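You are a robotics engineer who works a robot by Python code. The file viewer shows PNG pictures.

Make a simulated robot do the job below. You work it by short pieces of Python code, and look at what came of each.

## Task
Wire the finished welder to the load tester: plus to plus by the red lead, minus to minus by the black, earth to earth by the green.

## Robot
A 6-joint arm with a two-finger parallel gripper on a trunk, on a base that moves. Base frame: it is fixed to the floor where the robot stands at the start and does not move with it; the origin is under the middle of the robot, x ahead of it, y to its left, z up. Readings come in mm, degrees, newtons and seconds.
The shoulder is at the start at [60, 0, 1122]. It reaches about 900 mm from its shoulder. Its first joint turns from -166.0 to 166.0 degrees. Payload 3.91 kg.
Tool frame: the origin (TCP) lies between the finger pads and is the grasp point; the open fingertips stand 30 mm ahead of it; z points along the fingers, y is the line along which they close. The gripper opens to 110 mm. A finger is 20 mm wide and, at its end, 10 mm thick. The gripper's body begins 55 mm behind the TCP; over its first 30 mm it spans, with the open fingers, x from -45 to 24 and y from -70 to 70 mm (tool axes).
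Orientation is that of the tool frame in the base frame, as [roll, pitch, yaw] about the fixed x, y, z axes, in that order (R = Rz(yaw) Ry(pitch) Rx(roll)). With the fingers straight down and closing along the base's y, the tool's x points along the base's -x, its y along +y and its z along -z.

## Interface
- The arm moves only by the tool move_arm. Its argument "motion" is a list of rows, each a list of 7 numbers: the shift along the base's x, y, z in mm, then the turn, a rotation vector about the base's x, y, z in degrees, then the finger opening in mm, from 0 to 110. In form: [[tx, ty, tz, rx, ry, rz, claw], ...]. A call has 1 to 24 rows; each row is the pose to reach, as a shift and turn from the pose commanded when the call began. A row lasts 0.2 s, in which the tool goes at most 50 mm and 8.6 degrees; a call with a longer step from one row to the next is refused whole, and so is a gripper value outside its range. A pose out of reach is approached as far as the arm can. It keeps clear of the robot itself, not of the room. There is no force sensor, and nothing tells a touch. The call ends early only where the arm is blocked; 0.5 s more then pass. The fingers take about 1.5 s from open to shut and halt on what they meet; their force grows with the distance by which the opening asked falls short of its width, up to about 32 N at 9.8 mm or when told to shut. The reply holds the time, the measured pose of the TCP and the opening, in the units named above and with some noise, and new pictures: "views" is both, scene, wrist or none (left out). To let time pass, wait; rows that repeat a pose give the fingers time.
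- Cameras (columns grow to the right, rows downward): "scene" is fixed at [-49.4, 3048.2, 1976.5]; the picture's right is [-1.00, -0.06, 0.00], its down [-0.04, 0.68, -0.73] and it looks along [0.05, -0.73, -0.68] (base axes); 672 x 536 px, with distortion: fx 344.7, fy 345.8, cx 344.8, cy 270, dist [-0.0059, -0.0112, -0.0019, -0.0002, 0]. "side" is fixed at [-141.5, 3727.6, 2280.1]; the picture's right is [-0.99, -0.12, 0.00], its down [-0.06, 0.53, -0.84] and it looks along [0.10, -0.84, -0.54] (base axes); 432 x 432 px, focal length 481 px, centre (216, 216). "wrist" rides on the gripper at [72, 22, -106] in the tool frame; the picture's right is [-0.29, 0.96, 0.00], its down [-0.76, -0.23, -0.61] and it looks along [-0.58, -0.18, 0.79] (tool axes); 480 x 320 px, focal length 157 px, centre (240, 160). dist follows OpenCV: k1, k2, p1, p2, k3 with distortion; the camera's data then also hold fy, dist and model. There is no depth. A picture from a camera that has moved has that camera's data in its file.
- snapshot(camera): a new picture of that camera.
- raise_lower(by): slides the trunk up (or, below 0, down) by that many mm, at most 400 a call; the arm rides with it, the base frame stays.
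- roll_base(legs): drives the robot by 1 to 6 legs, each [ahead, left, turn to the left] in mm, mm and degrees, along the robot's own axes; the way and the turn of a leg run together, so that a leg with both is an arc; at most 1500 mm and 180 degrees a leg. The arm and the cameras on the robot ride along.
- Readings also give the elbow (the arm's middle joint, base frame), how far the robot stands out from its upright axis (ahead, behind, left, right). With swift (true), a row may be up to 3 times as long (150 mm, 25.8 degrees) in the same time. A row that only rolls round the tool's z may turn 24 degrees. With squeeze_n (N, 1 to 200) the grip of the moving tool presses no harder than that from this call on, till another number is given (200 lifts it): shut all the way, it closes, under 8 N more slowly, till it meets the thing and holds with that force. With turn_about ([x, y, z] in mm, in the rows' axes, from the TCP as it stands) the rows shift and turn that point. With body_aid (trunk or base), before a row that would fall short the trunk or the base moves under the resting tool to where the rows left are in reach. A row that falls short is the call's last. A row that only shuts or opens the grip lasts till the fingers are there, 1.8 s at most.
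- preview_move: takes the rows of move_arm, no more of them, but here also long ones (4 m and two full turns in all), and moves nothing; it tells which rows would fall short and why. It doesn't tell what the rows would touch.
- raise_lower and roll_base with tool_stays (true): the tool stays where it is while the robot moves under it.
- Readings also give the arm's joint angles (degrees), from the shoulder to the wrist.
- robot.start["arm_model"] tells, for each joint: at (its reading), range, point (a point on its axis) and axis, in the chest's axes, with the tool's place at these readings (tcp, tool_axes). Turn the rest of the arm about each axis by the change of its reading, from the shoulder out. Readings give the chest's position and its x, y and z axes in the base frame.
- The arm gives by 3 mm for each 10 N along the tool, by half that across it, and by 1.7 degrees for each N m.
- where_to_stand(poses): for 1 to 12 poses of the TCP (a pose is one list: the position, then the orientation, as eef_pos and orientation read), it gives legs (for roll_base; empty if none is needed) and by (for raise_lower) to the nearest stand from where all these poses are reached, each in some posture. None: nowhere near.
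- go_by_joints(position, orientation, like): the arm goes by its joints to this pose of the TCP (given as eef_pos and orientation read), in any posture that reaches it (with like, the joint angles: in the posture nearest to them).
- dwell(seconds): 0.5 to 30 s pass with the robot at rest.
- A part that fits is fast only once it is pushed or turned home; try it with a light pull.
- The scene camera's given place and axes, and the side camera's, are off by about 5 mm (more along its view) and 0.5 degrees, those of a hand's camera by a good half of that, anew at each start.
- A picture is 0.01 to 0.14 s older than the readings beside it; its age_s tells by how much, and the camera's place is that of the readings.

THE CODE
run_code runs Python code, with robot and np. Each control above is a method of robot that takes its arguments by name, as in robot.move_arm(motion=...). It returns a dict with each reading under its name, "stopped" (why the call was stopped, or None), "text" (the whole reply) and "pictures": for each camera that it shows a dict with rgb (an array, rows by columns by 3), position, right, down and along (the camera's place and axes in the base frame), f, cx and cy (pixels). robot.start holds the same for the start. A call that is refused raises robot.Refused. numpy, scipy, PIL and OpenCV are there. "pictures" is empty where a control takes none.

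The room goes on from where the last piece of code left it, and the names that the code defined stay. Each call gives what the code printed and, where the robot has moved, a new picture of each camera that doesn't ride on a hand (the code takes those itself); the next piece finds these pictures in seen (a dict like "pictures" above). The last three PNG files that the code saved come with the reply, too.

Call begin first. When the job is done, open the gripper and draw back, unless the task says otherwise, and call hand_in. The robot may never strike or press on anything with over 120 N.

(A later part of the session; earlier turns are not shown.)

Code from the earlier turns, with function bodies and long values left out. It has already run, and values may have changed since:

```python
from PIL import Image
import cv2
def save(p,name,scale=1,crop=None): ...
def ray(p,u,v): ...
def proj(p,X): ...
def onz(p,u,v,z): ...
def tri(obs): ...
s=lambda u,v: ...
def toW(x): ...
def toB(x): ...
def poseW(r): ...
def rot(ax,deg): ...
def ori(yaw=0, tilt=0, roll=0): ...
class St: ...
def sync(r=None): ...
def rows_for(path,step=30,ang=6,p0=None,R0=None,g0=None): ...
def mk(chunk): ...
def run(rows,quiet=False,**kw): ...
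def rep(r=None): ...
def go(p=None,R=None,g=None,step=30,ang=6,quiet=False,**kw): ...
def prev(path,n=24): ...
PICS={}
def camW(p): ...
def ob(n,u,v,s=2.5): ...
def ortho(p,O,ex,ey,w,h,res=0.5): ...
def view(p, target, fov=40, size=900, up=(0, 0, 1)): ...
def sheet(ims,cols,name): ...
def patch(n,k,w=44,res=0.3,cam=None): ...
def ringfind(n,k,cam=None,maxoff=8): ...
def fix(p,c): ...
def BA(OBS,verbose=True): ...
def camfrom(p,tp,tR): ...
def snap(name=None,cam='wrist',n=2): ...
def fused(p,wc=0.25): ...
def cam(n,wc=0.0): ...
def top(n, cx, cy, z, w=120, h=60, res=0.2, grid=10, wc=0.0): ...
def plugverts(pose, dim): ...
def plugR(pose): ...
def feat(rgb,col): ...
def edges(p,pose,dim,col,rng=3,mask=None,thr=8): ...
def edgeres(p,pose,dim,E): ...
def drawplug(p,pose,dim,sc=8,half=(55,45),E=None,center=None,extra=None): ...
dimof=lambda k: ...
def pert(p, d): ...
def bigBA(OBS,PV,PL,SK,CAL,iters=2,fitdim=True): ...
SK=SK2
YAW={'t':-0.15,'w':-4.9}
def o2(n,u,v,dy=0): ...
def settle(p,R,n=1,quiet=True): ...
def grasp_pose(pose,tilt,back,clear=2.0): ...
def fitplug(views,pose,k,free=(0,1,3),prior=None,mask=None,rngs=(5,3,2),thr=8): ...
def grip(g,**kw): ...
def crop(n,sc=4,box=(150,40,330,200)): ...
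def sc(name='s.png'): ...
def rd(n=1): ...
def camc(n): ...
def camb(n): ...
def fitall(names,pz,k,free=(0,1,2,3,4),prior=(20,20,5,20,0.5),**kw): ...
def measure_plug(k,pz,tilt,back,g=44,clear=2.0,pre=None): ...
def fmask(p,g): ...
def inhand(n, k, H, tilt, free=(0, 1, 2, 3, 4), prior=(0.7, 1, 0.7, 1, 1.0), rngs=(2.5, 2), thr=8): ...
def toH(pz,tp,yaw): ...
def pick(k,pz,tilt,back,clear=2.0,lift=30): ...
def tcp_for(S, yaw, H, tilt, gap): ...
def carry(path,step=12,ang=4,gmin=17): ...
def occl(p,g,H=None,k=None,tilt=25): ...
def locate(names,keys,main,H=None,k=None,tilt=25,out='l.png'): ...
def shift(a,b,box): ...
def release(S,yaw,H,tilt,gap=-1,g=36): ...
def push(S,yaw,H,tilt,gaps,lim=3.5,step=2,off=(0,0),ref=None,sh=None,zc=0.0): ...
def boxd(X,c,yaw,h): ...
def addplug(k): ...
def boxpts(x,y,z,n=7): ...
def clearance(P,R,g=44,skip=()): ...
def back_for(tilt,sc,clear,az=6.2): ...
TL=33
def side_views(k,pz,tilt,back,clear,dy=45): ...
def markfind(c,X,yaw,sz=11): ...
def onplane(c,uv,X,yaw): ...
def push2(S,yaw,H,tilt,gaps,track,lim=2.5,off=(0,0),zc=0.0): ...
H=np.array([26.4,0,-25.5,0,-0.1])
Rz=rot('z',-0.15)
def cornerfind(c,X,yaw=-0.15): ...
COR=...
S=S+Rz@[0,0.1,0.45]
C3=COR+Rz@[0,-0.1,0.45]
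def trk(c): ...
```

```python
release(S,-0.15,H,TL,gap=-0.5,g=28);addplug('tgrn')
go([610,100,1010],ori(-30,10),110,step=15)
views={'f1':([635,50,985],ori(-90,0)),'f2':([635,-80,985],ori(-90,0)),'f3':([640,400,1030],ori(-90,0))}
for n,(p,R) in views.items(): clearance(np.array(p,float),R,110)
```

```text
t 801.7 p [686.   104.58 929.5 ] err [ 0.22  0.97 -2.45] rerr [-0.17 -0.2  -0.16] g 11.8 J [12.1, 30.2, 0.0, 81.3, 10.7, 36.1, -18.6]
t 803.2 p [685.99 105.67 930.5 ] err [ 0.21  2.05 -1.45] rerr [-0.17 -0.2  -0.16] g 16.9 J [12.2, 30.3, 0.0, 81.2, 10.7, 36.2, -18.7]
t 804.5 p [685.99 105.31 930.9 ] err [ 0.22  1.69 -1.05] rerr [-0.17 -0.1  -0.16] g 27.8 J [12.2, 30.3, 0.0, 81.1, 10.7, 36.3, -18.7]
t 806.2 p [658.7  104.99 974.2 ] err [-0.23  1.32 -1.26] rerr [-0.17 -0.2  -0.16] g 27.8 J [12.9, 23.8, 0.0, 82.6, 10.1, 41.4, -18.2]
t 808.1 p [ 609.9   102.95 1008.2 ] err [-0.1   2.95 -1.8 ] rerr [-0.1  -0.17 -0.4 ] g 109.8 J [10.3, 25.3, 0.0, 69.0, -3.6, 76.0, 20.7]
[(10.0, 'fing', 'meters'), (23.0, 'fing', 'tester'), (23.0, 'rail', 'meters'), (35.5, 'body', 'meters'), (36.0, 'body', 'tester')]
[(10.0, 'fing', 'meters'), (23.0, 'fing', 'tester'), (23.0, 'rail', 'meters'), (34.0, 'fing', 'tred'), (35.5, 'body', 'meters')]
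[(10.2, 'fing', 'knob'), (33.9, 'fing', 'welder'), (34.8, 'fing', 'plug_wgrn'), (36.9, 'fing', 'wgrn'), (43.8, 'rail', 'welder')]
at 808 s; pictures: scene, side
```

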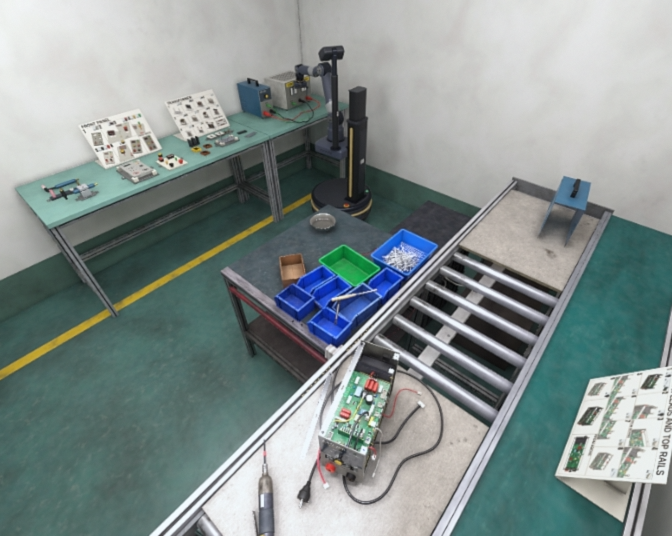

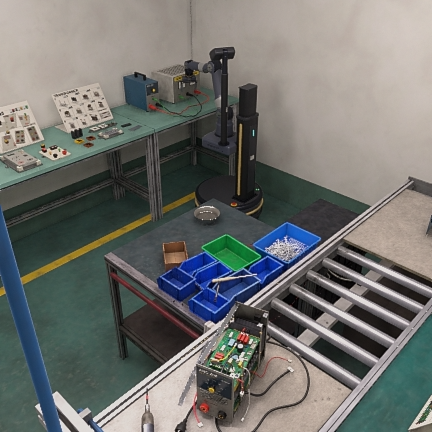

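```python
go([600,70,1000],ori(-90,0),30,step=15)
go([632,55,985],step=10);snap('f1')
go([632,-85,985],step=15);snap('f2')
go([590,100,1040],step=20)
go([600,385,1040],step=20)
go([640,385,1030],step=10);snap('f3')
go([570,385,1060],step=15)
ims=[]
for k,n in [('wred','f3'),('wblk','f3'),('wgrn','f3'),('tred','f2'),('tblk','f2'),('tgrn','f1')]:
    Rz=rot('z',YAW[k[0]]);m=ortho(camb(n),SK[k]-Rz[:,0]*20,-Rz[:,1],-Rz[:,0],60,100,0.2).copy()
    cv2.line(m,(0,150),(30,150),(255,255,0),1);cv2.putText(m,k,(4,490),0,0.6,(255,255,255),2);ims.append(m)
sheet(ims,3,'v.png')
```

```text
t 810.6 p [600.97  71.48 998.2 ] err [ 0.97  1.48 -1.8 ] rerr [-0.3  0.  -0.1] g 29.9 J [15.3, 30.7, 0.0, 62.5, -0.3, 86.8, 74.9]
t 812.0 p [633.37  55.1  982.9 ] err [ 1.37  0.1  -2.1 ] rerr [-0.3 -0.1  0. ] g 29.9 J [16.0, 36.8, 0.0, 55.7, -0.3, 87.4, 74.1]
t 816.1 p [632.63 -84.36 984.3 ] err [ 0.63  0.64 -0.7 ] rerr [-0.3 -0.1  0. ] g 29.9 J [29.3, 46.8, 0.0, 39.1, -0.3, 93.9, 60.8]
t 820.0 p [ 589.71  102.84 1038.  ] err [-0.29  2.84 -2.  ] rerr [-0.3 -0.1  0. ] g 29.9 J [12.1, 27.2, 0.0, 60.7, -0.3, 92.0, 78.0]
t 823.5 p [ 600.13  386.94 1037.9 ] err [ 0.13  1.94 -2.1 ] rerr [-0.4 -0.   0.1] g 29.9 J [-21.2, 33.1, 0.0, 52.1, -0.4, 95.0, 111.3]
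t 824.9 p [ 641.09  386.83 1027.9 ] err [ 1.09  1.83 -2.1 ] rerr [-0.4  0.1  0.1] g 29.9 J [-19.6, 40.0, 0.0, 42.9, -0.3, 97.2, 109.7]
t 827.5 p [ 569.98  386.39 1060.  ] err [-0.02  1.39  0.  ] rerr [-0.4 -0.1  0.1] g 29.9 J [-22.5, 28.1, 0.0, 56.0, -0.3, 95.9, 112.5]
at 828 s; pictures: scene, side, v.png
```

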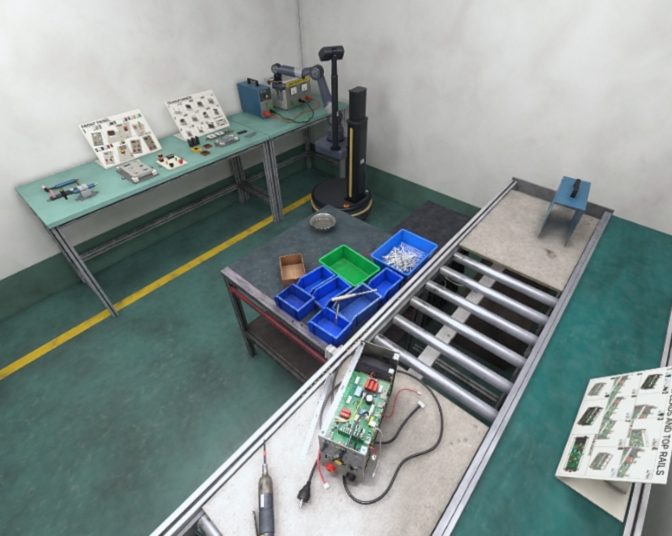

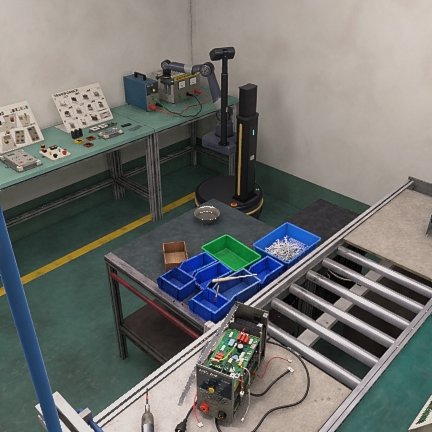

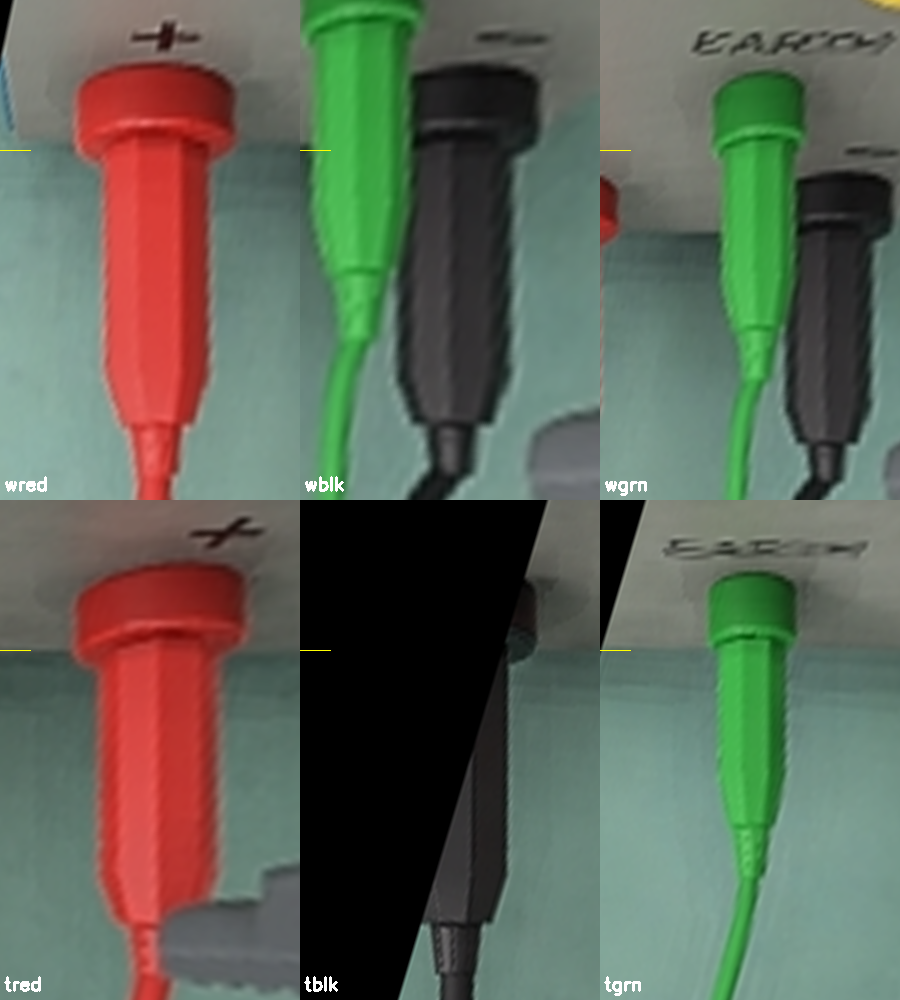

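```python
Rz=rot('z',-0.15);Image.fromarray(ortho(camb('f1'),SK['tblk']-Rz[:,0]*20,-Rz[:,1],-Rz[:,0],80,100,0.2)).save('v.png')
go([480,200,1180],ori(0,12),110,step=25)
robot.dwell(seconds=8)
a=snap('end');save(a['rgb'][::-1,::-1].copy(),'w.png',2.5)
go([400,250,1200],ori(0,0),step=25);sc()
```

```text
t 831.2 p [ 479.62  200.96 1179.2 ] err [-0.38  0.96 -0.8 ] rerr [ 0.  -0.2 -0. ] g 109.8 J [0.5, 2.8, 0.0, 66.6, 0.2, 98.4, -0.3]
t 841.4 p [ 400.44  251.65 1198.4 ] err [ 0.44  1.65 -1.6 ] rerr [-0.3 -0.5 -0.1] g 109.8 J [-10.2, -1.2, 0.0, 65.9, -0.4, 114.7, 10.3]
at 841 s; pictures: scene, side, v.png, w.png, s.png
```

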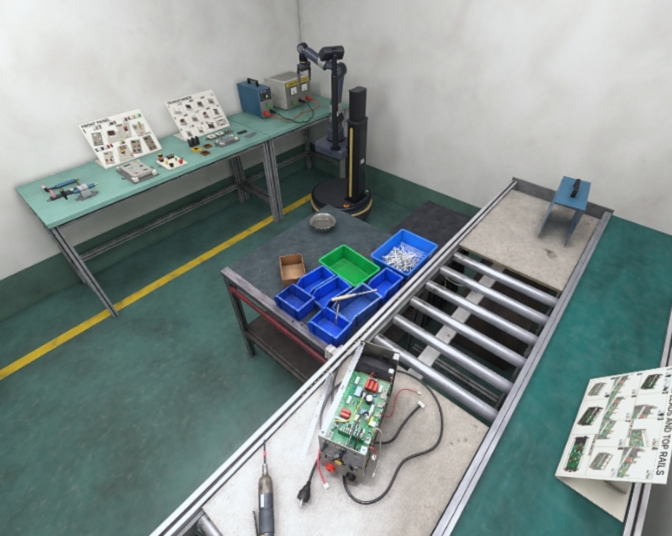

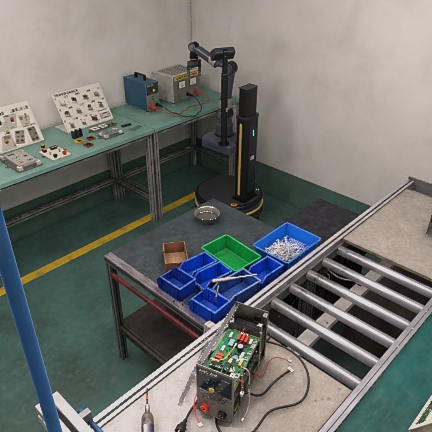

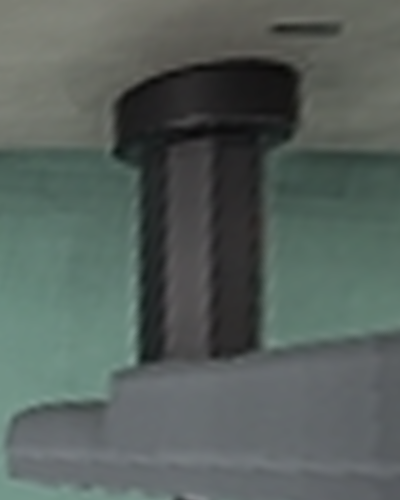

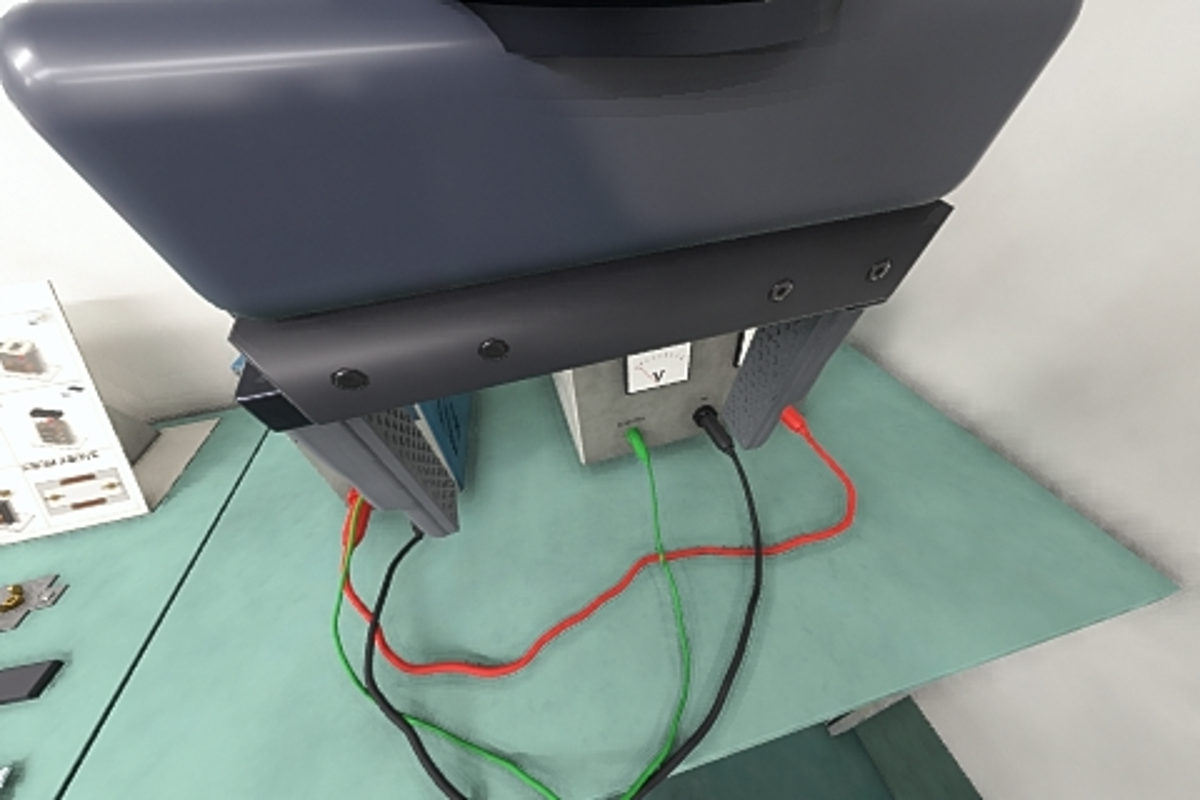

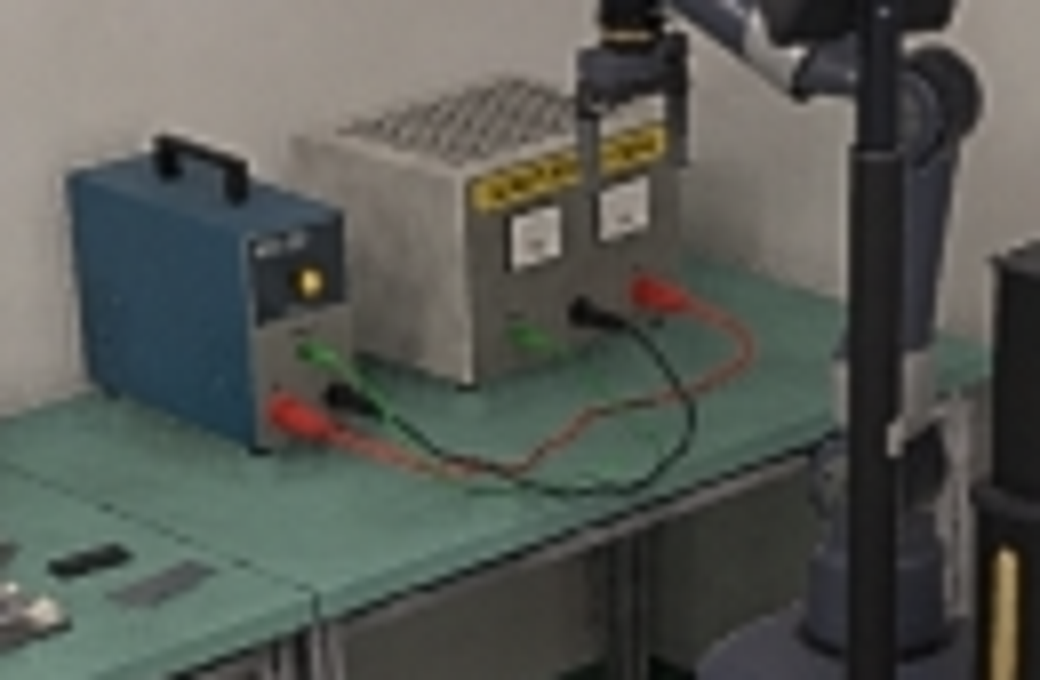

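Request:
hand_in()

```text
Handed in.
```

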